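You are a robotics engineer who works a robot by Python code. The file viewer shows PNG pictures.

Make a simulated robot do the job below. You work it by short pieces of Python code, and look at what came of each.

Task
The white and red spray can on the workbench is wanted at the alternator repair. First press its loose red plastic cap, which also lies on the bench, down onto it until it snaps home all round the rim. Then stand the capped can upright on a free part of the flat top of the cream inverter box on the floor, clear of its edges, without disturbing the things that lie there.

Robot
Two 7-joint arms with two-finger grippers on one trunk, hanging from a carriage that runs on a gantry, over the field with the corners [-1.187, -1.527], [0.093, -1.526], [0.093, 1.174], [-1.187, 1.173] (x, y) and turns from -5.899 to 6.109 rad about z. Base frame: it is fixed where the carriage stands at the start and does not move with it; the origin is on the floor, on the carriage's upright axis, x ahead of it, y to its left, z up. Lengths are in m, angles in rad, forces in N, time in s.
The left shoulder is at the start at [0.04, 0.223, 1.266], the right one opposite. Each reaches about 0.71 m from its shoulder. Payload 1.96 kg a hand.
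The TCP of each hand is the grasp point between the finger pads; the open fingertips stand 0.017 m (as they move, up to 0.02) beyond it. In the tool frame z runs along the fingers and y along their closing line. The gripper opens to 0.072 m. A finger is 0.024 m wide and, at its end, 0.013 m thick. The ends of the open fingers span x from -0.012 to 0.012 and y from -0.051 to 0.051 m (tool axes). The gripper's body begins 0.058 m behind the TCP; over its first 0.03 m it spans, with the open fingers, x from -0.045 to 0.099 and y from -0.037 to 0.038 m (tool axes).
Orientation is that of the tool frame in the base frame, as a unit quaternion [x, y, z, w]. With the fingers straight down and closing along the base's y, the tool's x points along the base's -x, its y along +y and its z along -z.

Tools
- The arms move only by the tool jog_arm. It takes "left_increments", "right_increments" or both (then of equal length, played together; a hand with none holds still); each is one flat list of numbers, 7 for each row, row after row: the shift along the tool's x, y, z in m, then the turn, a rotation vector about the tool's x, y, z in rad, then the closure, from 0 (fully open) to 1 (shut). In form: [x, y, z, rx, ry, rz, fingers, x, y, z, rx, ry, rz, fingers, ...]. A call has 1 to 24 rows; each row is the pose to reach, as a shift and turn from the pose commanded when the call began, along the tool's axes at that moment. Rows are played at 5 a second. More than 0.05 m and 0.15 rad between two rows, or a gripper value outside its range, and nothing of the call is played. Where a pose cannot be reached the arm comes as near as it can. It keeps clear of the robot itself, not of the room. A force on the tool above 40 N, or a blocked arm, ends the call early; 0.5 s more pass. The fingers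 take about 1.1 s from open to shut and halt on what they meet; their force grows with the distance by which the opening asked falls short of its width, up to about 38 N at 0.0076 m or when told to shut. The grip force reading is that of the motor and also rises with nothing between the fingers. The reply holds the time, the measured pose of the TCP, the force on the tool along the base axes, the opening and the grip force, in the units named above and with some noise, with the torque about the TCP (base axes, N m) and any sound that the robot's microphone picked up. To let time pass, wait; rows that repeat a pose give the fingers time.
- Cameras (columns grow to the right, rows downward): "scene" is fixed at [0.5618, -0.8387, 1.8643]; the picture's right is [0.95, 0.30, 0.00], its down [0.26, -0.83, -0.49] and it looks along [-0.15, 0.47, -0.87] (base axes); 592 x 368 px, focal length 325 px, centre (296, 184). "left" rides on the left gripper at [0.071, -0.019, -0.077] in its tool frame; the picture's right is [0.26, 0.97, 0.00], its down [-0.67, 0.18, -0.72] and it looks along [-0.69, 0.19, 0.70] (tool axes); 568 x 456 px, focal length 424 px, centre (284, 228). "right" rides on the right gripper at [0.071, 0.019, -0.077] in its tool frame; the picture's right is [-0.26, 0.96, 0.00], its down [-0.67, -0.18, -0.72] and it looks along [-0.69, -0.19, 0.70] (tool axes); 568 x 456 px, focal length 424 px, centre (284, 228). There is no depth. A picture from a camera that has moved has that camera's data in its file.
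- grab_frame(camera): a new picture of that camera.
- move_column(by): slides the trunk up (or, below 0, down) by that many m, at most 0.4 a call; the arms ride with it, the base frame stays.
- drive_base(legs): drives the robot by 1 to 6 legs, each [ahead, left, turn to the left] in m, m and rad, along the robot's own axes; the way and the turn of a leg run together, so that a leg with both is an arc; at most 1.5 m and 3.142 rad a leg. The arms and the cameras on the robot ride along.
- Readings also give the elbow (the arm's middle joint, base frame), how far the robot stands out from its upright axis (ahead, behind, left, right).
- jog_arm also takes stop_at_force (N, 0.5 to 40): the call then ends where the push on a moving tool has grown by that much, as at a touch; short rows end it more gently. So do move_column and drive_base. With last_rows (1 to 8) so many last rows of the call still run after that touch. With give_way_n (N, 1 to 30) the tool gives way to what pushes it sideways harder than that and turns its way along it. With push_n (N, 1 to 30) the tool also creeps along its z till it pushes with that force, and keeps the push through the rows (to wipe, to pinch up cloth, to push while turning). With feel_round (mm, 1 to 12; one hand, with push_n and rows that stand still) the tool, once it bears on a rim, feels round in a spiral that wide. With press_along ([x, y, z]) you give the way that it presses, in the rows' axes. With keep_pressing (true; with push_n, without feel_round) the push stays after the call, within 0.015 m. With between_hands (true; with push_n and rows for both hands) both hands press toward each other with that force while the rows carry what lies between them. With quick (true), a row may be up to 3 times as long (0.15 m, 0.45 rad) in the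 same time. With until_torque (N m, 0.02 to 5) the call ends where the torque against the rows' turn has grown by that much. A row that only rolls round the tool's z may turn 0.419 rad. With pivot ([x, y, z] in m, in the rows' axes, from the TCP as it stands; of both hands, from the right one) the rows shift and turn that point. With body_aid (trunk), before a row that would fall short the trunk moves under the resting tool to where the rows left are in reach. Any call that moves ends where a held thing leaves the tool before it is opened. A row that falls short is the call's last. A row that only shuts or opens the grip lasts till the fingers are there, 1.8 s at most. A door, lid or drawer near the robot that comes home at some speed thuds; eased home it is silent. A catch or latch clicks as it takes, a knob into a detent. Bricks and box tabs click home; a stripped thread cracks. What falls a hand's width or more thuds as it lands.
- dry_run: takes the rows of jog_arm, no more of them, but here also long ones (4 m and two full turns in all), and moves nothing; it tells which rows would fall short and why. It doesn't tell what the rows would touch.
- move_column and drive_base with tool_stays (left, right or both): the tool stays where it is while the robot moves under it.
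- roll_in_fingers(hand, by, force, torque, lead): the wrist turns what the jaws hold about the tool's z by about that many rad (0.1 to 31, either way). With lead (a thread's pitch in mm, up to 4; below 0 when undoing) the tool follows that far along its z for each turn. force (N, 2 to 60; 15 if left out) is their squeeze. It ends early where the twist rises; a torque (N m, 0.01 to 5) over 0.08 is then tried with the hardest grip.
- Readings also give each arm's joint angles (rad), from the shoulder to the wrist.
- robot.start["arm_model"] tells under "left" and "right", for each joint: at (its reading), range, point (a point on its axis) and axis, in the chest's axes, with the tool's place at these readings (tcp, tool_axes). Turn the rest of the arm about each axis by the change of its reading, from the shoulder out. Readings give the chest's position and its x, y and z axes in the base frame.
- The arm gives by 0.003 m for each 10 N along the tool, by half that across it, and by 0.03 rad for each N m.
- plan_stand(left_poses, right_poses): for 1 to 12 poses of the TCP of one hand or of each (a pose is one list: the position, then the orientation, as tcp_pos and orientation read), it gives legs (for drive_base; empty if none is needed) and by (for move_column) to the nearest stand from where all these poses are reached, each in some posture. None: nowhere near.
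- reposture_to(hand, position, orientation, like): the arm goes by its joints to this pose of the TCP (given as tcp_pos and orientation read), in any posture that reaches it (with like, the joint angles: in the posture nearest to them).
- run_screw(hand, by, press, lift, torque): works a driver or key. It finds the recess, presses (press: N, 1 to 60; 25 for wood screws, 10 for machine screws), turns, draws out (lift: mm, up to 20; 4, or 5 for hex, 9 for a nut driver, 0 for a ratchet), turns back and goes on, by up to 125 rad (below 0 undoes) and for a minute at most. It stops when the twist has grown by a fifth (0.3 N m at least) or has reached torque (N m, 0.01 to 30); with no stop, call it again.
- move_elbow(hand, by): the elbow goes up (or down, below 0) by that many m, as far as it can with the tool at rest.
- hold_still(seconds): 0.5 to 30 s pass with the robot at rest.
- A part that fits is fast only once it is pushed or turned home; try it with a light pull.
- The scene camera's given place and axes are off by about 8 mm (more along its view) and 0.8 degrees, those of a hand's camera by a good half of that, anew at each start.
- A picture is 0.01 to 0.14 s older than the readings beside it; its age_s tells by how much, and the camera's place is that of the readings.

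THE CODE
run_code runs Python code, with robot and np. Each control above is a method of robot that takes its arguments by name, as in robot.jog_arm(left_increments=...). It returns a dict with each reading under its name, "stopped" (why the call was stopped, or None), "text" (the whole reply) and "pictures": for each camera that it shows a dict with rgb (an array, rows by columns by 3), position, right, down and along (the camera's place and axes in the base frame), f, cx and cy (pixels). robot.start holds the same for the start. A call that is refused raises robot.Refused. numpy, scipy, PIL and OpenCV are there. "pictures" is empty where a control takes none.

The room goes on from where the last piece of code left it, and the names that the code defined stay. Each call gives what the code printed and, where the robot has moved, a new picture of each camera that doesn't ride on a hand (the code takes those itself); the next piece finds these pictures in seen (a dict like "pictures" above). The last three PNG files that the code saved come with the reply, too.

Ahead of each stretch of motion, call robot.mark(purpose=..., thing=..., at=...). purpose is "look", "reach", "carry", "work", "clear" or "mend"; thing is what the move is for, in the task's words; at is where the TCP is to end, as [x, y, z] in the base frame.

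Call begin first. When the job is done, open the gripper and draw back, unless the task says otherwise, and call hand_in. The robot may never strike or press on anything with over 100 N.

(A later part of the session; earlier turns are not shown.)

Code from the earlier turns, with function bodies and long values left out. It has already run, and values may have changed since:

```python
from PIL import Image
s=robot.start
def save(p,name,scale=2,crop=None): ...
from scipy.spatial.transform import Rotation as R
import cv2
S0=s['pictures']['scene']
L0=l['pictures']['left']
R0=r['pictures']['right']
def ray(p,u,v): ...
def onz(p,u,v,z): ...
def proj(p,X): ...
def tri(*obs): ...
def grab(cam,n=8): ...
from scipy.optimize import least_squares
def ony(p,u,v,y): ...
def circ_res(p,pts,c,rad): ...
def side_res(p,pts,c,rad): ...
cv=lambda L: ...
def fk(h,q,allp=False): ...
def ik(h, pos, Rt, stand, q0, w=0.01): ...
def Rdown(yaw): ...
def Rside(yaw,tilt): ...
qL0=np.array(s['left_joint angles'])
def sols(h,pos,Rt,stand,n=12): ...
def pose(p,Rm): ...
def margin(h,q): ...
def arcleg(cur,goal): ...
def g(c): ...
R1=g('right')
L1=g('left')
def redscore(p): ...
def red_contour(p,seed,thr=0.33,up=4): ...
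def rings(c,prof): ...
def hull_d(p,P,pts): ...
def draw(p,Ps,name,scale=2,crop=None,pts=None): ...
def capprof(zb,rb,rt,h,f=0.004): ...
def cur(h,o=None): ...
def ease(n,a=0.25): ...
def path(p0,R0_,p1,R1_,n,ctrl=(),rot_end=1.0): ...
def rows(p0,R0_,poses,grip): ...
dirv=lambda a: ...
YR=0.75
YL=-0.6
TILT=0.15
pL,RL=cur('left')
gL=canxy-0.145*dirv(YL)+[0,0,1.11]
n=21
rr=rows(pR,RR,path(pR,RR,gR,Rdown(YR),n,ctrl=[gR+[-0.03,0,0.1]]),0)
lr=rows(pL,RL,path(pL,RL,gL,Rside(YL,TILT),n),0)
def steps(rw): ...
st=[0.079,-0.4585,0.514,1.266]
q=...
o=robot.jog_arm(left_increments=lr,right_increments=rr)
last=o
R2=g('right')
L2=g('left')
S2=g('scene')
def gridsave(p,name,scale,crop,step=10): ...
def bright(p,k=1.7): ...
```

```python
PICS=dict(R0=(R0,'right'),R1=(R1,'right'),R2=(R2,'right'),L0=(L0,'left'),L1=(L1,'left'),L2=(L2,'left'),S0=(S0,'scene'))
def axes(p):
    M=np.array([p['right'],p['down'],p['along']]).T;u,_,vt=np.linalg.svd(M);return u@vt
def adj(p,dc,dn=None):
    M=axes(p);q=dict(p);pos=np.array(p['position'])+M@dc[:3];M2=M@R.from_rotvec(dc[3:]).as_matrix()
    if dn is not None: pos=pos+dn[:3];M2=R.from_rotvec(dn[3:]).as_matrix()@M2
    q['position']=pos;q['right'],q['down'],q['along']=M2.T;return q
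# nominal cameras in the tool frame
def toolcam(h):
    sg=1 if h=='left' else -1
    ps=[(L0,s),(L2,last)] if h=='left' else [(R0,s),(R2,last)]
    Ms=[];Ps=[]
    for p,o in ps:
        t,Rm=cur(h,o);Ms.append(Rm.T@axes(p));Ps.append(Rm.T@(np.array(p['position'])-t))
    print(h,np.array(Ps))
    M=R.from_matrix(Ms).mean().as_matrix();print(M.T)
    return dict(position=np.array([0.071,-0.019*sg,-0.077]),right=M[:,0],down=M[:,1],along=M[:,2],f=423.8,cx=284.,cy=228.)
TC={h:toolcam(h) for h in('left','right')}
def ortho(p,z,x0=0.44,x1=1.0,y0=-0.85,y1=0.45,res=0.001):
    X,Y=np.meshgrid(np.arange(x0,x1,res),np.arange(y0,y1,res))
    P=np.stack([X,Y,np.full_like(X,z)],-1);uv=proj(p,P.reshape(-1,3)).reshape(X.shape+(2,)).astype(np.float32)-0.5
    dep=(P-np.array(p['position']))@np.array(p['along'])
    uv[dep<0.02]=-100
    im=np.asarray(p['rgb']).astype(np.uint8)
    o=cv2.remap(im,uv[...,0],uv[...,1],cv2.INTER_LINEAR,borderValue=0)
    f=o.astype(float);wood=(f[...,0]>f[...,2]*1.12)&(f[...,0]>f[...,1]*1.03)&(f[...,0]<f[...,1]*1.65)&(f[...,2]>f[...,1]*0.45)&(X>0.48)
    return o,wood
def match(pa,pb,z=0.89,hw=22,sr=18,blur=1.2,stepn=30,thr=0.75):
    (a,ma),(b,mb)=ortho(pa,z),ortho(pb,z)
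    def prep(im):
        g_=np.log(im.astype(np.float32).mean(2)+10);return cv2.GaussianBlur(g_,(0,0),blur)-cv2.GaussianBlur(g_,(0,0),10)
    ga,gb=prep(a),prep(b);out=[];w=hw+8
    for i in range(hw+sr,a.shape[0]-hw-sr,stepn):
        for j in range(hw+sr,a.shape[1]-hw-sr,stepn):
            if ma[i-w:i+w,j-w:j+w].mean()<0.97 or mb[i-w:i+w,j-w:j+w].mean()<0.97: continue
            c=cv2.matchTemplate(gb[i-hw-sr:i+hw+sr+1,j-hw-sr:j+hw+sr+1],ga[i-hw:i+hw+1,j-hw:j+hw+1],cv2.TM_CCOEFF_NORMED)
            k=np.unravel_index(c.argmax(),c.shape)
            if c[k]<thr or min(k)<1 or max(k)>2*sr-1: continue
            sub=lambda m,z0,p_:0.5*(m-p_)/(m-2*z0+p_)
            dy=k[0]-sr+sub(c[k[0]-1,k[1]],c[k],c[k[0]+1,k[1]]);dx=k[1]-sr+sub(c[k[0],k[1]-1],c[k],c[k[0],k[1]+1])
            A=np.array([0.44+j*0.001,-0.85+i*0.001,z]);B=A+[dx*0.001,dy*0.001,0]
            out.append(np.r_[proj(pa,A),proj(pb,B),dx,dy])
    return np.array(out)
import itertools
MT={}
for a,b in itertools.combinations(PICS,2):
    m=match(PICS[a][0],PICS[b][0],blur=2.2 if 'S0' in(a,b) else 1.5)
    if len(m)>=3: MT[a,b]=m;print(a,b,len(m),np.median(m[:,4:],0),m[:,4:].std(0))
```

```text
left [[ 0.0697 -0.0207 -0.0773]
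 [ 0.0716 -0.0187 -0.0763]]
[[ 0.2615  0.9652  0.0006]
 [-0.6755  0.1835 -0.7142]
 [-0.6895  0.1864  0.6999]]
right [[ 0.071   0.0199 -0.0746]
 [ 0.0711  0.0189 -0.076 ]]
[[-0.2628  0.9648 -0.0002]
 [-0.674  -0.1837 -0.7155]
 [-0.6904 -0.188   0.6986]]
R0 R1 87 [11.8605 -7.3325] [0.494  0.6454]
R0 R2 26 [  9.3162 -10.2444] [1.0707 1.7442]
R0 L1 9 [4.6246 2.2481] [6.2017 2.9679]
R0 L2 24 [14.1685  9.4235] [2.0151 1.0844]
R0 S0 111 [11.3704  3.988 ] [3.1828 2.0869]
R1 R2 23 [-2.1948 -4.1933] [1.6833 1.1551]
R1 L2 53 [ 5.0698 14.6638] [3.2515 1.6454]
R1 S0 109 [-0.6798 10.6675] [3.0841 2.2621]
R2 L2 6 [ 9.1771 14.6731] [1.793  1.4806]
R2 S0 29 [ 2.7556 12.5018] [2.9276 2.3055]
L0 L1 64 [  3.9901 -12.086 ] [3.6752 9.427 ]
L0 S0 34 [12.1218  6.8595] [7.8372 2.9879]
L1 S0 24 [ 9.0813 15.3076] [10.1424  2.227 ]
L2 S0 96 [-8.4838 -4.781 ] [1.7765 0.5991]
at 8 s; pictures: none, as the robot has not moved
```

```python
FP={'right':np.array([(136.8,287.5),(167.5,322),(396,243.5),(399,286),(115,417),(404,381.5)]),
    'left':np.array([(130,228),(129.5,278.5),(426,281),(391.5,319),(104.5,391),(454,427.5)])}
def fmodel(x):
    a,yp,za,xp,ypv,zp=x
    return np.array([(a,-yp,za),(-a,-yp,za),(a,yp,za),(-a,yp,za),(xp,-ypv,zp),(xp,ypv,zp)])
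def onzv(p,uv,z):
    d=np.array(p['along'])+np.outer((uv[:,0]-p['cx'])/p['f'],p['right'])+np.outer((uv[:,1]-p['cy'])/p['f'],p['down'])
    o=np.array(p['position']);return o+d*((z-o[2])/d[:,2])[:,None]
CAPC={'R1':red_contour(R1,(150,140))[::40],'R2':red_contour(R2,(284,120))[::60],'L2':red_contour(L2,(435,65))[::40],'S0':red_contour(S0,(339,331))[::30]}
cL=lambda L:np.array([(160+u/6,55+v/6) for u,v in L])
cR=lambda L:np.array([(320+u/6,165+v/6) for u,v in L])
CANC={'L2':dict(side=cL([(110,480),(88,680),(68,950),(715,530),(645,725),(565,940),(515,1090)]),
                lab=cL([(135,440),(190,510),(290,572),(400,610),(500,620),(600,605),(680,560)]),
                base=cL([(85,1140),(150,1205),(230,1238),(320,1246),(400,1228),(470,1175)])),
      'R0':dict(side=cR([(130,330),(160,540),(185,690)]),lab=cR([(215,690),(270,645),(340,615),(410,606)]),base=cR([(135,175),(190,130),(280,108),(360,120),(420,165)]))}
PTS=[{'L2':(160+518/6,55+219/6),'R0':(320+411/6,165+840/6)}, # nozzle hole
     {'L2':(160+498/6,55+1003/6),'R0':(320+262/6,165+305/6),'L1':(337/2,184/2)}, # drop tip
     {'R0':(540,226.5),'L1':(270,245),'S0':(1081/3,440/3)},
     {'L0':(545/2,678/2),'L1':(520/2,734/2)},{'L0':(631/2,690/2),'L1':(578/2,760/2)}]
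def unpack(x):
    names=list(PICS);i=0;D={}
    for c in('left','right','scene'): D[c]=x[i:i+6];i+=6
    D['n']={}
    for k in names: D['n'][k]=x[i:i+6];i+=6
    D['zb']=x[i];i+=1;D['cap']=x[i:i+4];i+=4;D['can']=x[i:i+4];i+=4;D['f']=x[i:i+6];i+=6
    return D
def cams(D): return {k:adj(p,D[c],D['n'][k]) for k,(p,c) in PICS.items()}
def ringd(p,c,r_,z,pts):
    return hull_d(p,rings(c,[(r_,z)]),pts)
def resid(x,rep=False):
    D=unpack(x);C=cams(D);out={}
    out['prior']=np.r_[D['left']/([0.004]*3+[0.007]*3),D['right']/([0.004]*3+[0.007]*3),D['scene']/([0.009]*3+[0.012]*3)]
    out['noise']=np.concatenate([D['n'][k]/(np.array([0.0012]*3+[0.002]*3)*(0.01 if PICS[k][1]=='scene' else 1)) for k in PICS])
    for (a,b),m in MT.items():
        w=min(1,np.sqrt(20/len(m)))
        out[a+b]=(w*(onzv(C[a],m[:,:2],D['zb'])-onzv(C[b],m[:,2:4],D['zb']))[:,:2]/0.001).ravel()
    for h in FP: out['f'+h]=((proj(adj(TC[h],D[h]),fmodel(D['f']))-FP[h])/1.2).ravel()
    out['yp']=np.array([(D['f'][1]-0.0364)/0.0006])
    cp=D['cap'];P=rings(cp,capprof(D['zb'],cp[2],cp[2],cp[3]))
    for k,pts in CAPC.items(): out['cap'+k]=hull_d(C[k],P,pts)/0.7
    cn=D['can'];P=rings(cn,[(cn[2],D['zb']),(cn[2],cn[3])])
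    for k,d in CANC.items():
        out['can'+k]=np.r_[hull_d(C[k],P,d['side']),ringd(C[k],cn,cn[2],cn[3],d['lab']),ringd(C[k],cn,cn[2]-0.0005,D['zb']+0.0005,d['base'])]/0.8
    for i,d in enumerate(PTS):
        X,_=tri(*[(C[k],*uv) for k,uv in d.items()])
        out['p%d'%i]=np.concatenate([proj(C[k],X)-uv for k,uv in d.items()])/1.0
    if rep: return out
    return np.concatenate(list(out.values()))
x0=np.r_[np.zeros(18+6*len(PICS)),0.89,0.648,-0.728,0.031,0.046,0.52,-0.317,0.031,1.012,0.008,0.0364,-0.01,0.015,0.025,-0.05]
def solve(x0):
    o=least_squares(resid,x0,loss='soft_l1',x_scale=0.003,max_nfev=40)
    D=unpack(o.x)
    for k in('left','right','scene','zb','cap','can','f'): print(k,D[k])
    for k in PICS: print(k,D['n'][k])
    print({k:round(float(np.sqrt(np.mean(v**2))),2) for k,v in resid(o.x,True).items()})
    return o.x,D
X,D=solve(x0)
def rematch(D):
    C=cams(D);MT.clear()
    for a,b in itertools.combinations(PICS,2):
        m=match(C[a],C[b],z=D['zb'],blur=2.2 if 'S0' in(a,b) else 1.5,sr=8)
        if len(m)>=3: MT[a,b]=m;print(a,b,len(m),np.median(m[:,4:],0),m[:,4:].std(0))
rematch(D);X,D=solve(X)
```

```text
left [ 0.002   0.0008  0.0025 -0.004   0.0008  0.0003]
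right [ 0.0034 -0.0019 -0.0052 -0.0012  0.0022  0.0012]
scene [ 0.0005  0.0024 -0.0002 -0.0032 -0.0007 -0.002 ]
zb 0.8850152729192736
cap [ 0.6481 -0.7275  0.0308  0.0454]
can [ 0.5211 -0.3128  0.0317  1.0113]
f [ 0.0079  0.0328 -0.0126  0.0135  0.0246 -0.0529]
R0 [ 0.0006  0.0003  0.0016  0.0009 -0.0011  0.0002]
R1 [-0.0018  0.0013  0.0013  0.0009 -0.      0.0002]
R2 [-0.0017  0.0008  0.0011  0.0005 -0.0002  0.0004]
L0 [ 0.002  -0.001   0.0015 -0.0003 -0.0012 -0.0009]
L1 [ 0.0009  0.0007  0.0016  0.0008 -0.0009  0.0001]
L2 [-0.0023 -0.005  -0.0009 -0.0004  0.0021 -0.0018]
S0 [-0. -0. -0. -0. -0.  0.]
{'prior': 0.47, 'noise': 1.16, 'R0R1': 0.29, 'R0R2': 0.65, 'R0L1': 5.08, 'R0L2': 0.52, 'R0S0': 0.23, 'R1R2': 0.37, 'R1L2': 0.4, 'R1S0': 0.25, 'R2L2': 0.77, 'R2S0': 0.47, 'L0L1': 4.24, 'L0S0': 4.76, 'L1S0': 8.27, 'L2S0': 0.34, 'fright': 15.69, 'fleft': 16.17, 'yp': 6.07, 'capR1': 0.65, 'capR2': 1.73, 'capL2': 0.81, 'capS0': 0.45, 'canL2': 1.04, 'canR0': 1.25, 'p0': 0.21, 'p1': 0.59, 'p2': 0.65, 'p3': 0.17, 'p4': 0.06}
R0 R1 92 [ 0.1112 -0.2179] [0.2301 0.747 ]
R0 R2 33 [-0.1107  0.3344] [0.2234 0.8241]
R0 L1 8 [2.1249 0.8928] [0.4357 0.1471]
R0 L2 58 [ 0.5186 -0.2113] [0.8225 0.5634]
R0 S0 122 [ 0.2173 -0.1903] [0.8079 0.5498]
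R1 R2 30 [-0.0948 -0.3718] [0.1493 0.4147]
R1 L2 73 [0.0799 0.1566] [0.939  0.3757]
R1 S0 124 [-0.205 -0.041] [0.9023 1.0436]
R2 L2 10 [ 1.0486 -0.0964] [0.3494 0.4632]
R2 S0 33 [-0.5279 -0.1984] [0.3266 0.4785]
L0 L1 56 [ 0.2721 -1.5799] [1.4555 2.1077]
L0 S0 43 [ 1.2233 -0.3112] [0.9746 0.7117]
L1 S0 70 [1.018  1.7538] [1.2678 1.2677]
L2 S0 90 [-0.1856 -0.1139] [0.7459 0.5042]
left [ 0.0004  0.0009  0.0052 -0.0089  0.0068 -0.0015]
right [ 0.0029 -0.0017 -0.0062 -0.0006  0.0097  0.0021]
scene [-0.0043  0.0014  0.0013 -0.005   0.0049 -0.009 ]
zb 0.8814660163347274
cap [ 0.6504 -0.7268  0.0313  0.0453]
can [ 0.5246 -0.309   0.0321  1.0084]
f [ 0.0076  0.0291 -0.0219  0.0093  0.0251 -0.0514]
R0 [ 0.0006 -0.0005  0.0006  0.      0.0003  0.0005]
R1 [-0.0002 -0.      0.0005  0.0013  0.0001 -0.0008]
R2 [ 0.0002  0.0005 -0.0008 -0.0004 -0.0002  0.0001]
L0 [ 0.0001  0.0003 -0.0004  0.0003  0.0007 -0.0004]
L1 [-0.0004  0.0001  0.      0.0003 -0.0003  0.0004]
L2 [-0.0002 -0.0003  0.      0.      0.0011 -0.0002]
S0 [-0. -0. -0. -0. -0.  0.]
{'prior': 0.77, 'noise': 0.28, 'R0R1': 0.09, 'R0R2': 0.21, 'R0L1': 0.17, 'R0L2': 0.13, 'R0S0': 0.14, 'R1R2': 0.14, 'R1L2': 0.1, 'R1S0': 0.14, 'R2L2': 0.3, 'R2S0': 0.14, 'L0L1': 1.01, 'L0S0': 0.42, 'L1S0': 0.39, 'L2S0': 0.12, 'fright': 0.61, 'fleft': 0.37, 'yp': 12.13, 'capR1': 0.37, 'capR2': 1.89, 'capL2': 0.65, 'capS0': 0.78, 'canL2': 0.48, 'canR0': 0.67, 'p0': 0.04, 'p1': 0.88, 'p2': 0.78, 'p3': 0.12, 'p4': 0.0}
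at 8 s; pictures: none, as the robot has not moved
```

```python
_res=resid
def resid(x,rep=False):
    out=_res(x,True);out['yp']=np.array([(unpack(x)['f'][1]-0.03)/0.01])
    return out if rep else np.concatenate(list(out.values()))
CAPC['R2']=red_contour(R2,(284,120),thr=0.3)[::60]
rematch(D);X,D=solve(X)
C=cams(D);cp=D['cap']
draw(C['R2'],[rings(cp,capprof(D['zb'],cp[2],cp[2],cp[3]))],'a.png',5,(195,20,370,215))
def symtri(h,um,up):
    c=adj(TC[h],D[h])
    o=least_squares(lambda x:np.r_[proj(c,[x[0],-x[1],x[2]])-um,proj(c,[x[0],x[1],x[2]])-up],[0.01,0.035,0]);return o.x,o.fun
print('pad front',symtri('right',(132.5,210),(406.5,163)))
c=adj(TC['left'],D['left']);o_,d_=ray(c,428,196);print('left pad front',o_+d_*(0.0076-o_[0])/d_[0])
print('tip inner',symtri('right',(119,183),(414,113)))
print('tip outer',symtri('right',(74,197),(473,109)))
Image.fromarray(np.hstack([gridsave(bright(R2),'',7,(65,170,175,290)),gridsave(bright(R2),'',7,(385,100,495,220))])).save('b.png')
```

```text
R0 R1 95 [ 0.0322 -0.0494] [0.3192 0.3289]
R0 R2 31 [0.0059 0.0897] [0.1104 0.2345]
R0 L1 12 [0.0933 0.0978] [1.0737 0.3717]
R0 L2 58 [-0.0256 -0.0995] [0.2104 0.1756]
R0 S0 123 [ 0.0211 -0.0687] [0.1991 0.2543]
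R1 R2 29 [-0.0074  0.0079] [0.0762 0.1823]
R1 L2 72 [-0.0046 -0.0017] [0.1494 0.1726]
R1 S0 126 [-0.0078 -0.0088] [0.2471 0.2603]
R2 L2 11 [ 0.1022 -0.1481] [0.3406 0.1485]
R2 S0 33 [ 0.0067 -0.0098] [0.1605 0.1811]
L0 L1 57 [ 0.1892 -0.191 ] [0.801  1.2332]
L0 S0 50 [0.1332 0.015 ] [0.5475 0.9458]
L1 S0 74 [0.0355 0.1387] [0.6042 0.5212]
L2 S0 90 [0.0024 0.0181] [0.2222 0.2507]
left [ 0.0004  0.0009  0.0063 -0.009   0.0069 -0.0017]
right [ 0.0029 -0.0017 -0.0049 -0.0007  0.0099  0.0021]
scene [-0.0034  0.0023  0.0022 -0.0047  0.0047 -0.0091]
zb 0.8807731833356409
cap [ 0.6511 -0.7265  0.0314  0.0452]
can [ 0.5253 -0.3089  0.0321  1.0076]
f [ 0.0075  0.0288 -0.0217  0.0092  0.0249 -0.0509]
R0 [ 0.0005 -0.0003  0.0007  0.0001  0.0005  0.0006]
R1 [-0.0003  0.0001  0.0006  0.0008  0.0003 -0.0008]
R2 [ 0.0001  0.0004 -0.001  -0.     -0.0005  0.0001]
L0 [-0.      0.0001 -0.0007  0.0004  0.0004 -0.0002]
L1 [-0.0004 -0.0004  0.0003  0.0001 -0.0001  0.0002]
L2 [ 0.0002  0.0001  0.      0.0001  0.0008 -0.0001]
S0 [-0. -0. -0. -0. -0.  0.]
{'prior': 0.77, 'noise': 0.27, 'R0R1': 0.14, 'R0R2': 0.15, 'R0L1': 0.8, 'R0L2': 0.12, 'R0S0': 0.09, 'R1R2': 0.13, 'R1L2': 0.08, 'R1S0': 0.1, 'R2L2': 0.26, 'R2S0': 0.14, 'L0L1': 0.62, 'L0S0': 0.49, 'L1S0': 0.29, 'L2S0': 0.11, 'fright': 0.61, 'fleft': 0.36, 'yp': 0.12, 'capR1': 0.37, 'capR2': 1.33, 'capL2': 0.68, 'capS0': 0.8, 'canL2': 0.48, 'canR0': 0.66, 'p0': 0.0, 'p1': 0.89, 'p2': 0.77, 'p3': 0.13, 'p4': 0.0}
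pad front (array([0.0081, 0.0361, 0.0034]), array([ 1.1719,  5.5429, -1.04  , -4.9191]))
left pad front [0.0076 0.0366 0.0059]
tip inner (array([0.0131, 0.0405, 0.0132]), array([-0.29  , -1.2674,  0.2546,  1.1128]))
tip outer (array([0.0134, 0.0532, 0.0099]), array([ 0.246 ,  1.0893, -0.2065, -0.9144]))
at 8 s; pictures: a.png, b.png
```

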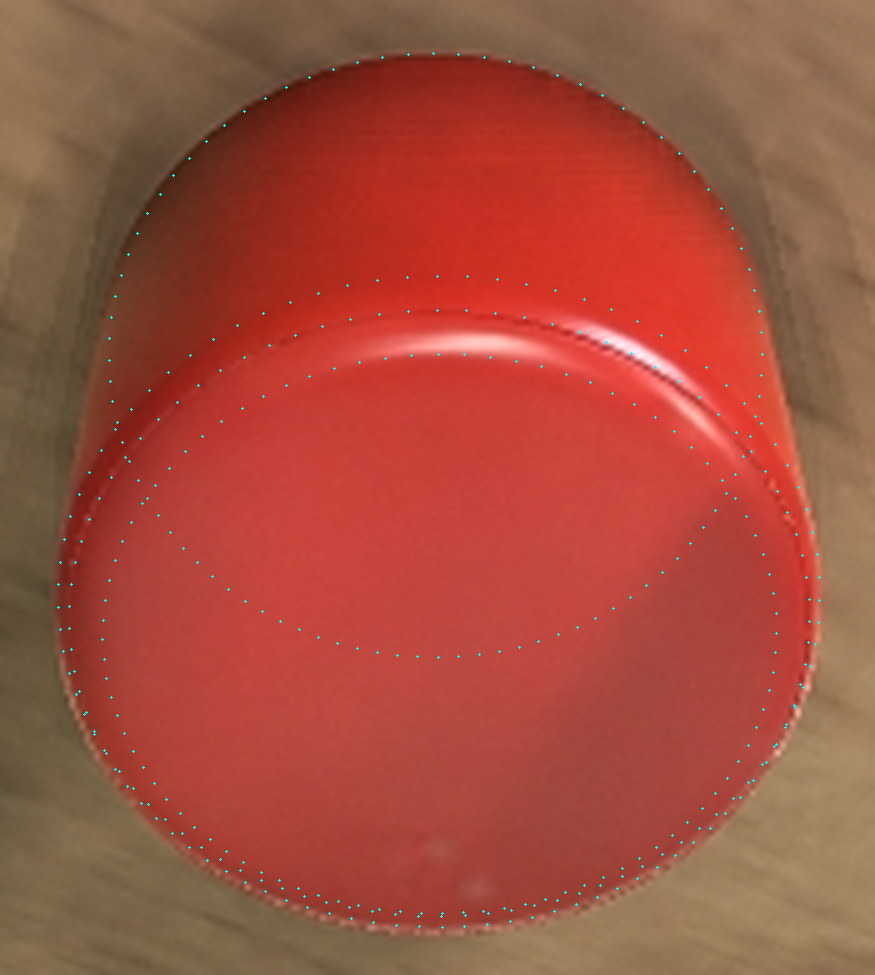

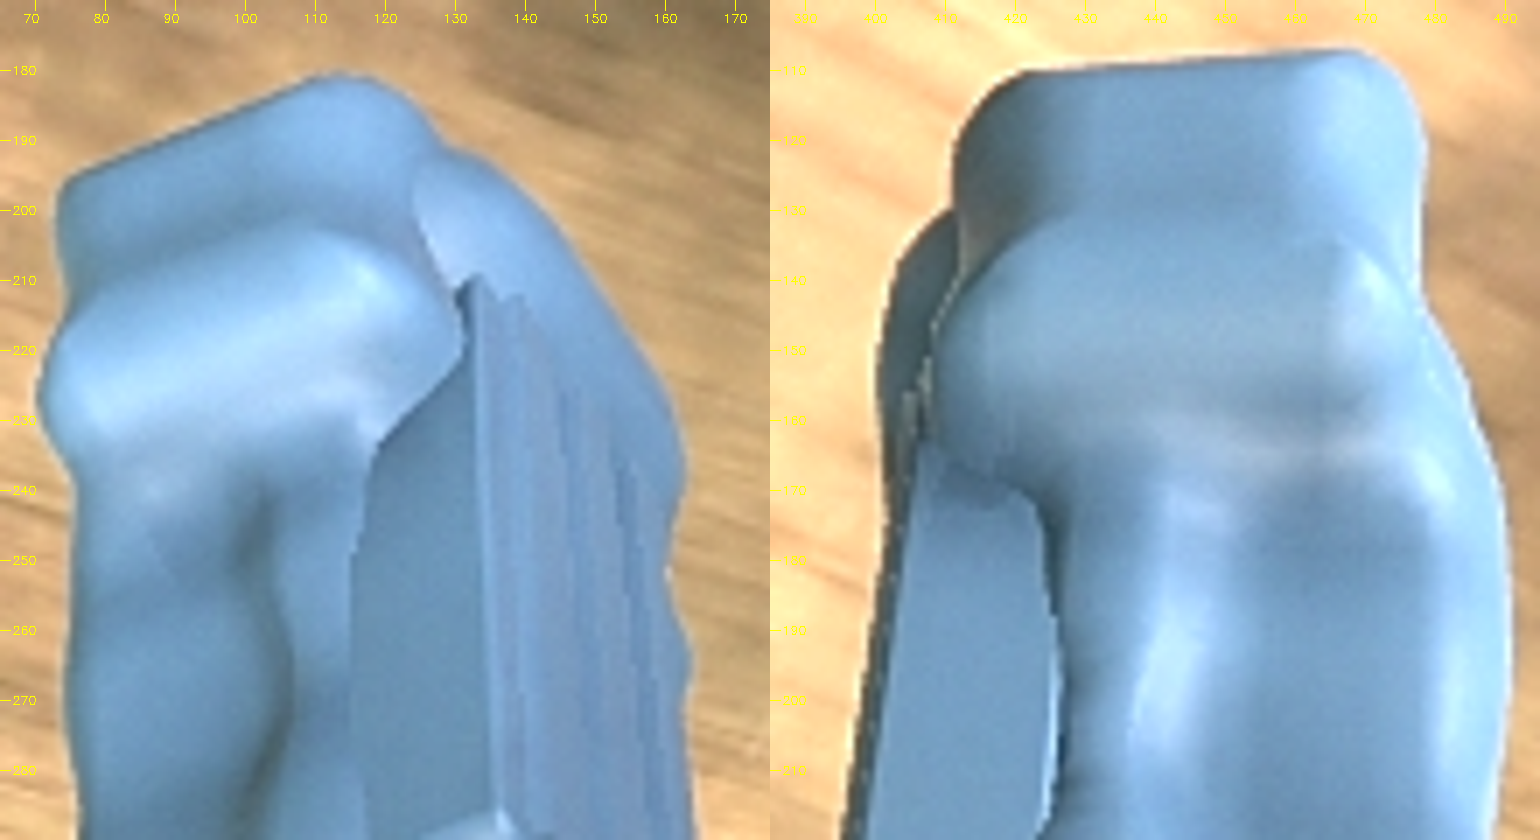

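```python
def toolpose(pc,h):
    # true tool pose from a calibrated picture
    c=adj(TC[h],D[h]);Rm=axes(pc)@axes(c).T
    return np.array(pc['position'])-Rm@np.array(c['position']),Rm
pR,RR=toolpose(C['R2'],'right');print(pR,cur('right')[0]);print(RR)
ZB=float(D['zb'])
goal=np.array([cp[0],cp[1],ZB+cp[3]-0.012]);print(goal)
ps=path(pR,RR,goal,Rdown(YR),8,ctrl=[goal+[0,0,0.06],goal+[0,0,0.04]])
for p_,_ in ps: print(p_-goal)
rr=rows(pR,RR,ps,0);print(steps(rr))
robot.mark(purpose='reach',thing='red plastic cap',at=[float(v) for v in goal])
o=robot.jog_arm(right_increments=rr);print(o['text']);last=o
R3=g('right');L3=g('left')
save(R3,'r.png');save(L3,'l.png',8,(390,0,520,110))
```

```text
[ 0.6312 -0.7414  0.9897] [ 0.631  -0.7417  0.9917]
[[-0.7353 -0.6777 -0.0006]
 [-0.6777  0.7353  0.0016]
 [-0.0006  0.0016 -1.    ]]
[ 0.6511 -0.7265  0.914 ]
[-0.0169 -0.0126  0.0731]
[-0.0103 -0.0077  0.0657]
[-0.0046 -0.0034  0.0547]
[-0.0016 -0.0012  0.042 ]
[-0.0004 -0.0003  0.0289]
[-0.0001 -0.      0.0157]
[-0.     -0.      0.0046]
[0. 0. 0.]
[0.0132 0.0009 0.0009]
t: 9.4
left_tcp_pos: [0.4, -0.2358, 1.111]
left_orientation: [0.723, -0.225, 0.625, 0.189]
left_ft_force: [0.4, -0.4, 0.2]
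left_wrist_torque: [-0.01, -0.06, -0.01]
left_grip_width: 0.0719
left_finger_force: 0.0
left_joint angles: [1.41, 0.974, 1.192, 2.14, -0.255, 0.056, 1.222]
left_elbow: [0.0501, 0.0113, 1.2306]
right_tcp_pos: [0.6536, -0.7265, 0.9186]
right_orientation: [-0.367, 0.93, 0.002, -0.001]
right_ft_force: [-1.4, 0.0, 6.9]
right_wrist_torque: [0.02, 0.01, 0.03]
right_grip_width: 0.0718
right_finger_force: 0.3
right_joint angles: [1.798, 0.572, -0.473, 1.154, -0.414, -0.581, -0.656]
right_elbow: [0.4815, -0.6638, 1.2885]
right joints allow a turn about the tool's z of: [4.887, -3.84]
trunk travel left (down, up): [-0.589, 0.251]
robot x, y, heading: [0.0793, -0.4592, 0.516]
stands out: [0.444, 0.094, 0.49, 0.568]
chest position: [0.0795, -0.4594, 1.2675]
chest axes: [[0.8712, 0.4909, 0.0002], [-0.4909, 0.8712, -0.0003], [-0.0003, 0.0002, 1.0]]
at 9 s; pictures: scene, r.png, l.png
```

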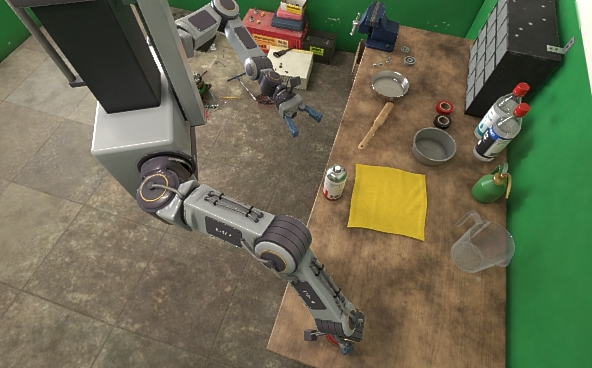

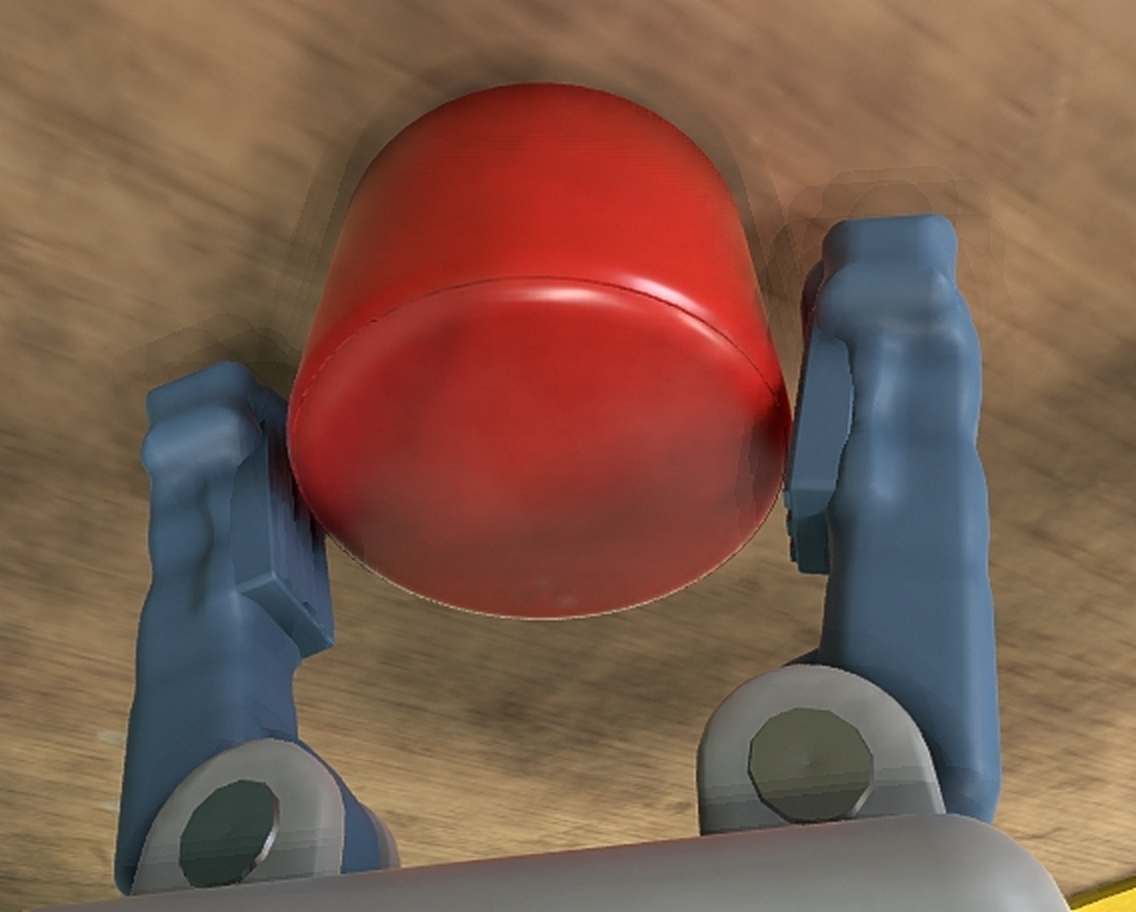

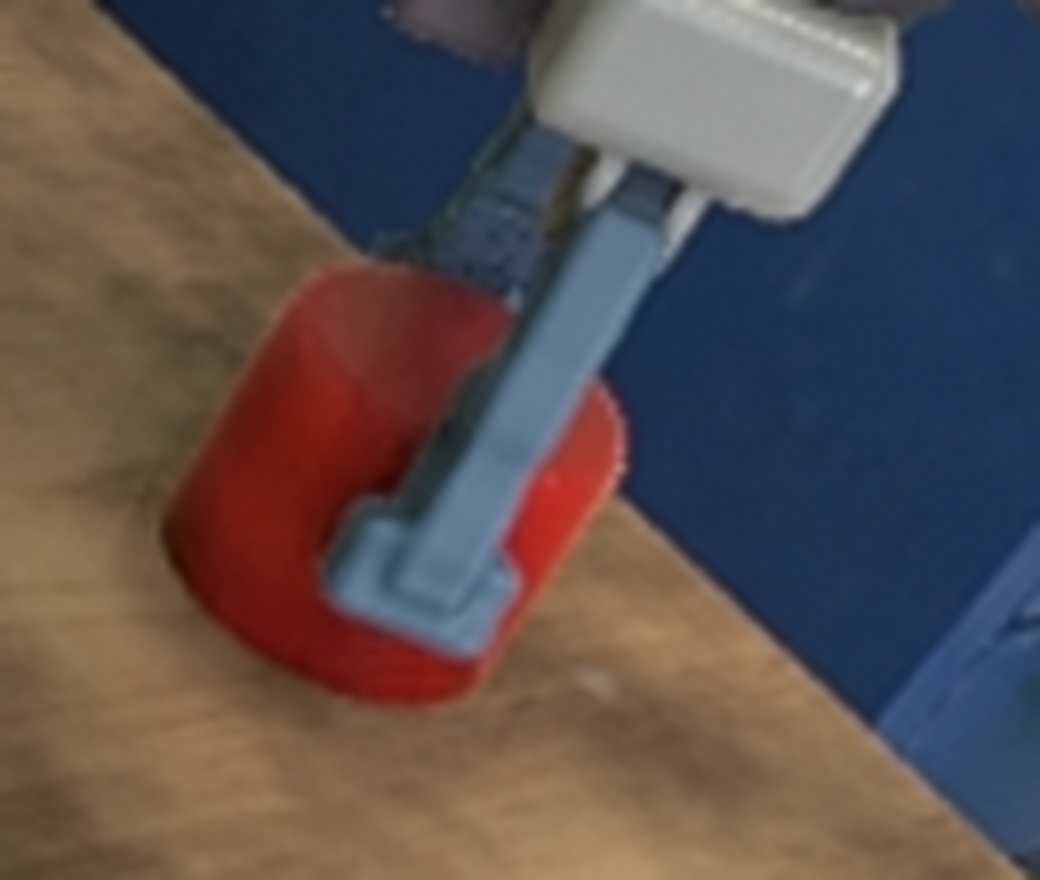

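```python
RC,HC=float(cp[2]),float(cp[3])
def cap_pts_tool(x,r_=None,h=None):
    r_=r_ or RC;h=h or HC
    P=rings([0,0],capprof(0,r_,r_,h))-[0,0,h]   # z up, top at 0
    P=P*[1,1,-1]
    return R.from_rotvec([x[3],x[4],0]).apply(P)+x[:3]
def cap_in_tool(p,name=None,seed=(270,150),free=False):
    c=adj(TC['right'],D['right']);c['rgb']=p['rgb']
    pts=red_contour(p,seed,thr=0.25)[::12]
    pts=pts[(pts[:,1]>1)]
    x=np.array([0,0,-0.01,0,0,RC,HC])
    f=lambda x:np.r_[hull_d(c,cap_pts_tool(x,x[5],x[6]),pts),(x[5]-RC)/(0.001 if free else 1e-5),(x[6]-HC)/(0.001 if free else 1e-5)]
    o=least_squares(f,x,loss='cauchy',f_scale=0.5,x_scale=0.003)
    if name: draw(c,[cap_pts_tool(o.x,o.x[5],o.x[6])],name,3,(120,10,420,330),pts)
    return o.x,np.median(np.abs(o.fun))
print(cap_in_tool(R3,'a.png'));print(cap_in_tool(R3,free=True))
print(toolpose(adj(R3,D['right']),'right')[0])
```

```text
(array([ 0.0005,  0.0004, -0.0085, -0.    , -0.0123,  0.0314,  0.0452]), np.float64(0.36486910150676977))
(array([ 0.0004,  0.0003, -0.0085, -0.002 , -0.0086,  0.0314,  0.045 ]), np.float64(0.3846839225815444))
[ 0.6516 -0.7274  0.9173]
at 9 s; pictures: a.png
```

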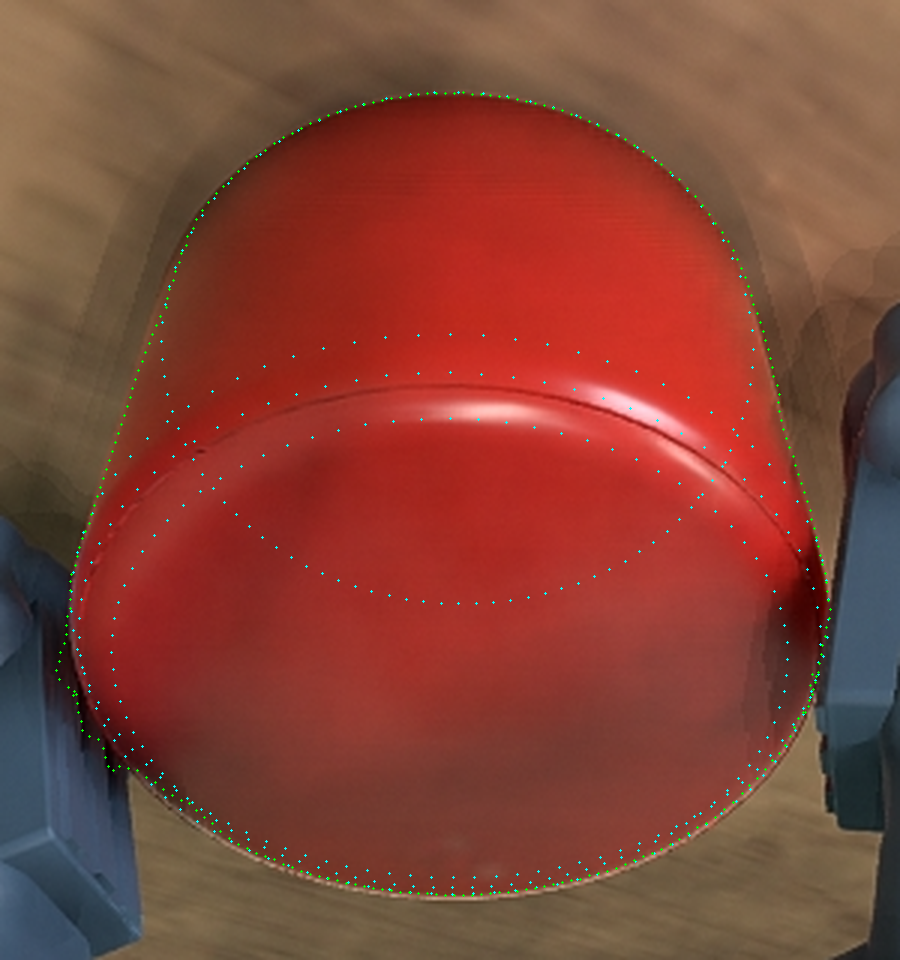

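```python
GC=0.09
o=robot.jog_arm(right_increments=[0,0,-0.0005,0,0,0,GC, 0,0,-0.0015,0,0,0,GC, 0,0,-0.002,0,0,0,GC]);last=o
def brief(o,h):
    print('stopped:',o['stopped'],'t',o['t'])
    for k in('tcp_pos','orientation','ft_force','wrist_torque','grip_width','finger_force','joint angles'): print(' ',h,k,o[h+'_'+k])
    for ln in o['text'].split('\n'):
        if not ln.startswith(('left_','right_','t:','chest axes','stands out','left joints','right joints')): print(' ',ln)
brief(o,'right')
R4=g('right');print(cap_in_tool(R4,'a.png'));print(toolpose(adj(R4,D['right']),'right')[0])
```

```text
stopped: None t 10.8
  right tcp_pos [0.6537, -0.7263, 0.9182]
  right orientation [-0.368, 0.93, 0.0, 0.0]
  right ft_force [-1.1, -0.5, 4.8]
  right wrist_torque [0.12, 0.07, 0.03]
  right grip_width 0.0718
  right finger_force 22.2
  right joint angles [1.798, 0.571, -0.473, 1.152, -0.414, -0.581, -0.658]
  trunk travel left (down, up): [-0.589, 0.251]
  robot x, y, heading: [0.0794, -0.4592, 0.516]
  chest position: [0.0794, -0.4593, 1.2671]
(array([ 0.0005,  0.0004, -0.009 ,  0.0022, -0.0094,  0.0314,  0.0452]), np.float64(0.3972720488200707))
[ 0.6517 -0.7272  0.9169]
at 11 s; pictures: scene, a.png
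```

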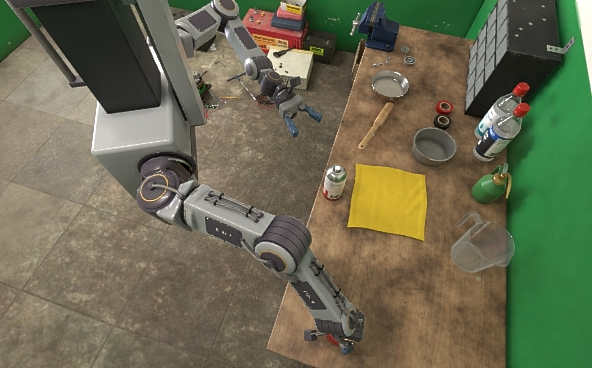

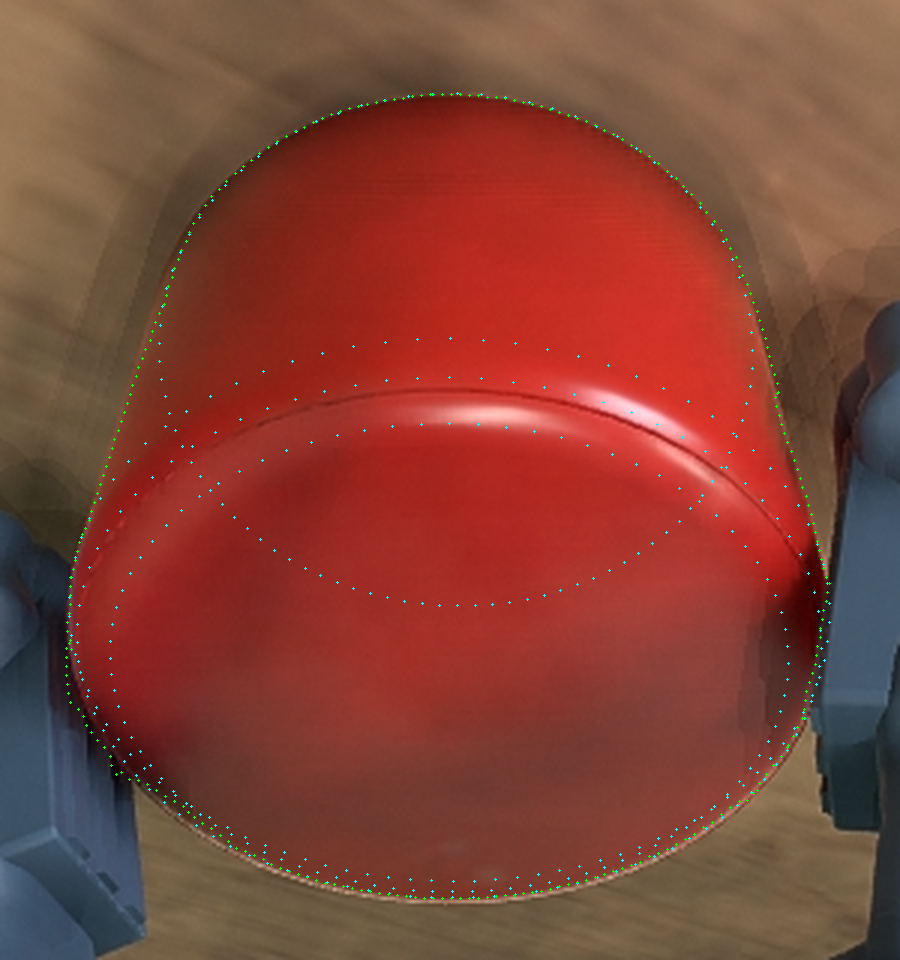

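```python
cn=D['can'].copy()
o_,d_=ray(C['L2'],160+490/6,55+112/6);t=((cn[:2]-o_[:2])@d_[:2])/(d_[:2]@d_[:2]);print('nozzle top',o_+t*d_)
pR,RR=toolpose(adj(R4,D['right']),'right');pR=pR-[0.0003,0,0.0015]
goal=np.array([cn[0],cn[1],1.088])
ps=path(pR,RR,goal,Rdown(YR),16,ctrl=[pR+[0,0,0.16],goal+[0.04,-0.16,0.035]])
for p_,_ in ps: print(p_, round(np.linalg.norm(p_[:2]-goal[:2]),3))
rr=rows(pR,RR,ps,GC);print(steps(rr))
d=robot.dry_run(right_increments=rr)['text'];print(d)
if d.startswith('every row'):
    robot.mark(purpose='carry',thing='red plastic cap',at=[float(v) for v in goal])
    o=robot.jog_arm(right_increments=rr);last=o;brief(o,'right')
    R5=g('right');L5=g('left');S5=g('scene')
    print(cap_in_tool(R5));print(toolpose(adj(R5,D['right']),'right'))
    save(R5,'r.png');save(L5,'l.png')
```

```text
nozzle top [ 0.5255 -0.3087  1.0417]
[ 0.6513 -0.7269  0.9247] 0.437
[ 0.6505 -0.7242  0.944 ] 0.434
[ 0.6474 -0.7149  0.972 ] 0.424
[ 0.6405 -0.694   1.0043] 0.402
[ 0.631  -0.6649  1.0315] 0.371
[ 0.6203 -0.6314  1.0526] 0.336
[ 0.6089 -0.5955  1.0687] 0.299
[ 0.5971 -0.5581  1.0808] 0.259
[ 0.5853 -0.5198  1.0895] 0.219
[ 0.5735 -0.481   1.0953] 0.179
[ 0.5619 -0.4418  1.0983] 0.138
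[ 0.5505 -0.4023  1.0987] 0.097
[ 0.5399 -0.3647  1.0965] 0.058
[ 0.5323 -0.3362  1.093 ] 0.028
[ 0.5275 -0.3177  1.0898] 0.009
[ 0.5253 -0.3089  1.088 ] 0.0
[0.041  0.0004 0.0004]
every row is in reach
stopped: stopped in row 13 (right hand): the held thing left the tool; the commanded pose is now the measured one t 13.7
  right tcp_pos [0.5677, -0.4541, 1.1007]
  right orientation [-0.366, 0.93, -0.003, 0.001]
  right ft_force [-0.1, -0.8, 0.7]
  right wrist_torque [0.09, 0.04, -0.02]
  right grip_width 0.0649
  right finger_force 0.1
  right joint angles [2.459, -0.124, -0.208, 1.724, -0.298, -0.731, -0.119]
  trunk travel left (down, up): [-0.589, 0.251]
  robot x, y, heading: [0.0792, -0.4604, 0.513]
  chest position: [0.0801, -0.4608, 1.2655]
  heard: thud
  stopped in row 13 (right hand): the held thing left the tool; the commanded pose is now the measured one
(array([ 0.0216,  0.0086, -0.0635, -0.08  ,  0.2678,  0.0314,  0.0452]), np.float64(13.588520715679913))
(array([ 0.5662, -0.4551,  1.0979]), array([[-0.7316, -0.6818,  0.0039],
       [-0.6818,  0.7315, -0.0058],
       [ 0.0011, -0.0069, -1.    ]]))
at 14 s; pictures: scene, r.png, l.png
```

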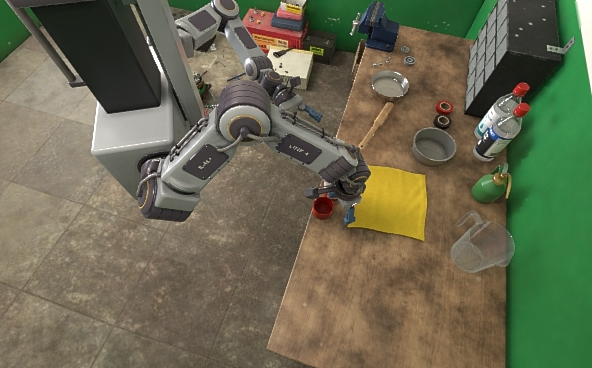

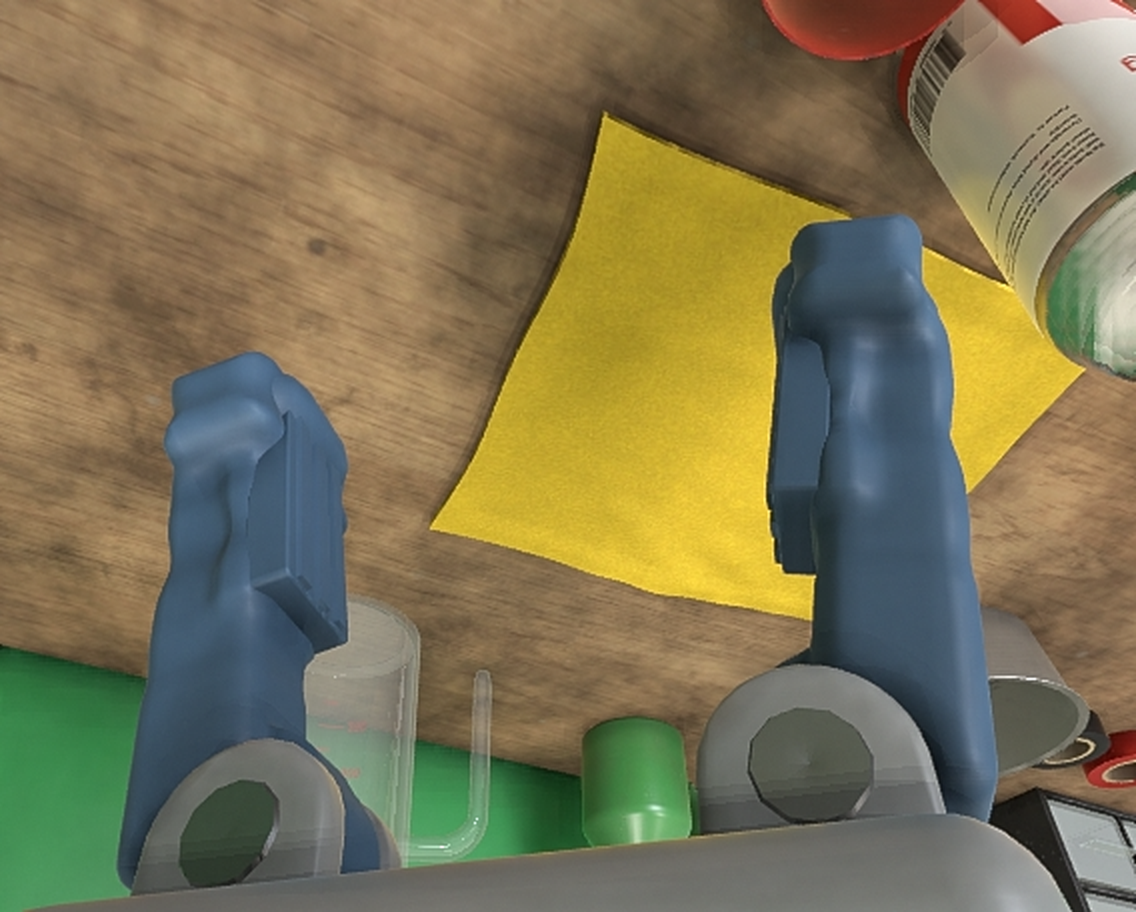

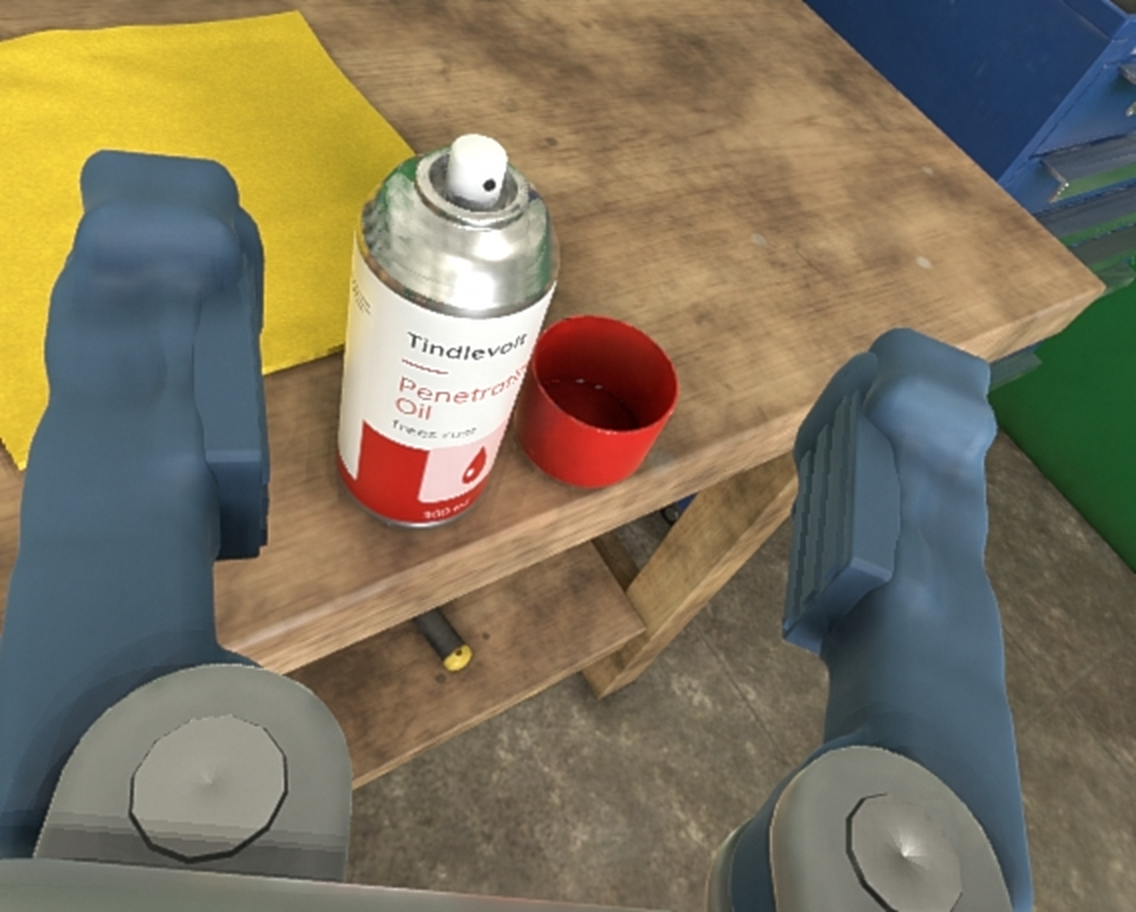

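```python
def cal(p,h): return adj(p,D[h])
L5c,R5c,S5c=cal(L5,'left'),cal(R5,'right'),cal(S5,'scene')
print(toolpose(L5c,'left')[0],toolpose(C['L2'],'left')[0])
m=match(L5c,C['L2'],z=ZB,sr=8);print(len(m),np.median(m[:,4:],0),m[:,4:].std(0))
m=match(R5c,C['R1'],z=ZB,sr=8);print(len(m),np.median(m[:,4:],0),m[:,4:].std(0))
def refine(p,h,refs=('R0','R1','R2','L2','S0')):
    pc=cal(p,h);ms=[]
    for k in refs:
        m=match(pc,C[k],z=ZB,sr=8,blur=2.2 if k=='S0' else 1.5)
        if len(m)>=3: ms.append((m[:,:2],onzv(C[k],m[:,2:4],ZB)))
    if not ms: print('no matches');return pc
    uv=np.vstack([a for a,b in ms]);W=np.vstack([b for a,b in ms]);w=min(1,np.sqrt(40/len(uv)))
    f=lambda n:np.r_[(w*(onzv(adj(p,D[h],n),uv,ZB)-W)[:,:2]/0.0005).ravel(),n/np.array([0.0012]*3+[0.002]*3)]
    o=least_squares(f,np.zeros(6),loss='soft_l1',x_scale=0.002);print('refine',len(uv),o.x)
    return adj(p,D[h],o.x)
L5c=refine(L5,'left');R5c=refine(R5,'right')
def capinv(x):
    P=rings([0,0],capprof(0,RC,RC,HC));P[:,2]=HC-P[:,2];return P+[x[0],x[1],ZB]
pts=red_contour(L5,(300,220),thr=0.3)[::10];pts=pts[pts[:,0]>268]
o=least_squares(lambda x:hull_d(L5c,capinv(x),pts),[0.51,-0.385],loss='cauchy',x_scale=0.003);print(o.x,np.median(np.abs(o.fun)));cap2=o.x
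draw(L5c,[capinv(cap2),rings(cn,[(cn[2],ZB),(cn[2],cn[3])])],'a.png',4,(150,50,360,290),pts)
draw(S5c,[capinv(cap2)],'b.png',8,(290,160,380,240))
for uv in((240,640),(520,535),(800,408),(1100,283)): print('edge',onz(L5c,uv[0]/2,uv[1]/2,ZB))
for uv in((0,495),(560,365),(1136,245)): print('edgeR',onz(C['R0'],uv[0]/2,uv[1]/2,ZB))
save(R0,'c.png',4,(130,100,480,230))
```

```text
[ 0.4002 -0.2364  1.1113] [ 0.4003 -0.2358  1.1113]
95 [ 0.241 -0.885] [0.1484 0.2116]
19 [ 1.7095 -0.3557] [0.4353 0.3561]
refine 322 [ 0.0007 -0.0007  0.0001 -0.0004  0.001  -0.0002]
refine 90 [ 0.0005 -0.0005  0.0016  0.0008  0.0003  0.0001]
[ 0.5121 -0.3882] 0.48393357866461884
edge [ 0.481  -0.2184  0.8808]
edge [ 0.4768 -0.3344  0.8808]
edge [ 0.482  -0.5114  0.8808]
edge [ 0.4835 -0.8197  0.8808]
edgeR [ 0.4765 -0.7994  0.8808]
edgeR [ 0.4669 -0.4026  0.8808]
edgeR [ 0.4682 -0.0904  0.8808]
at 14 s; pictures: a.png, b.png, c.png
```

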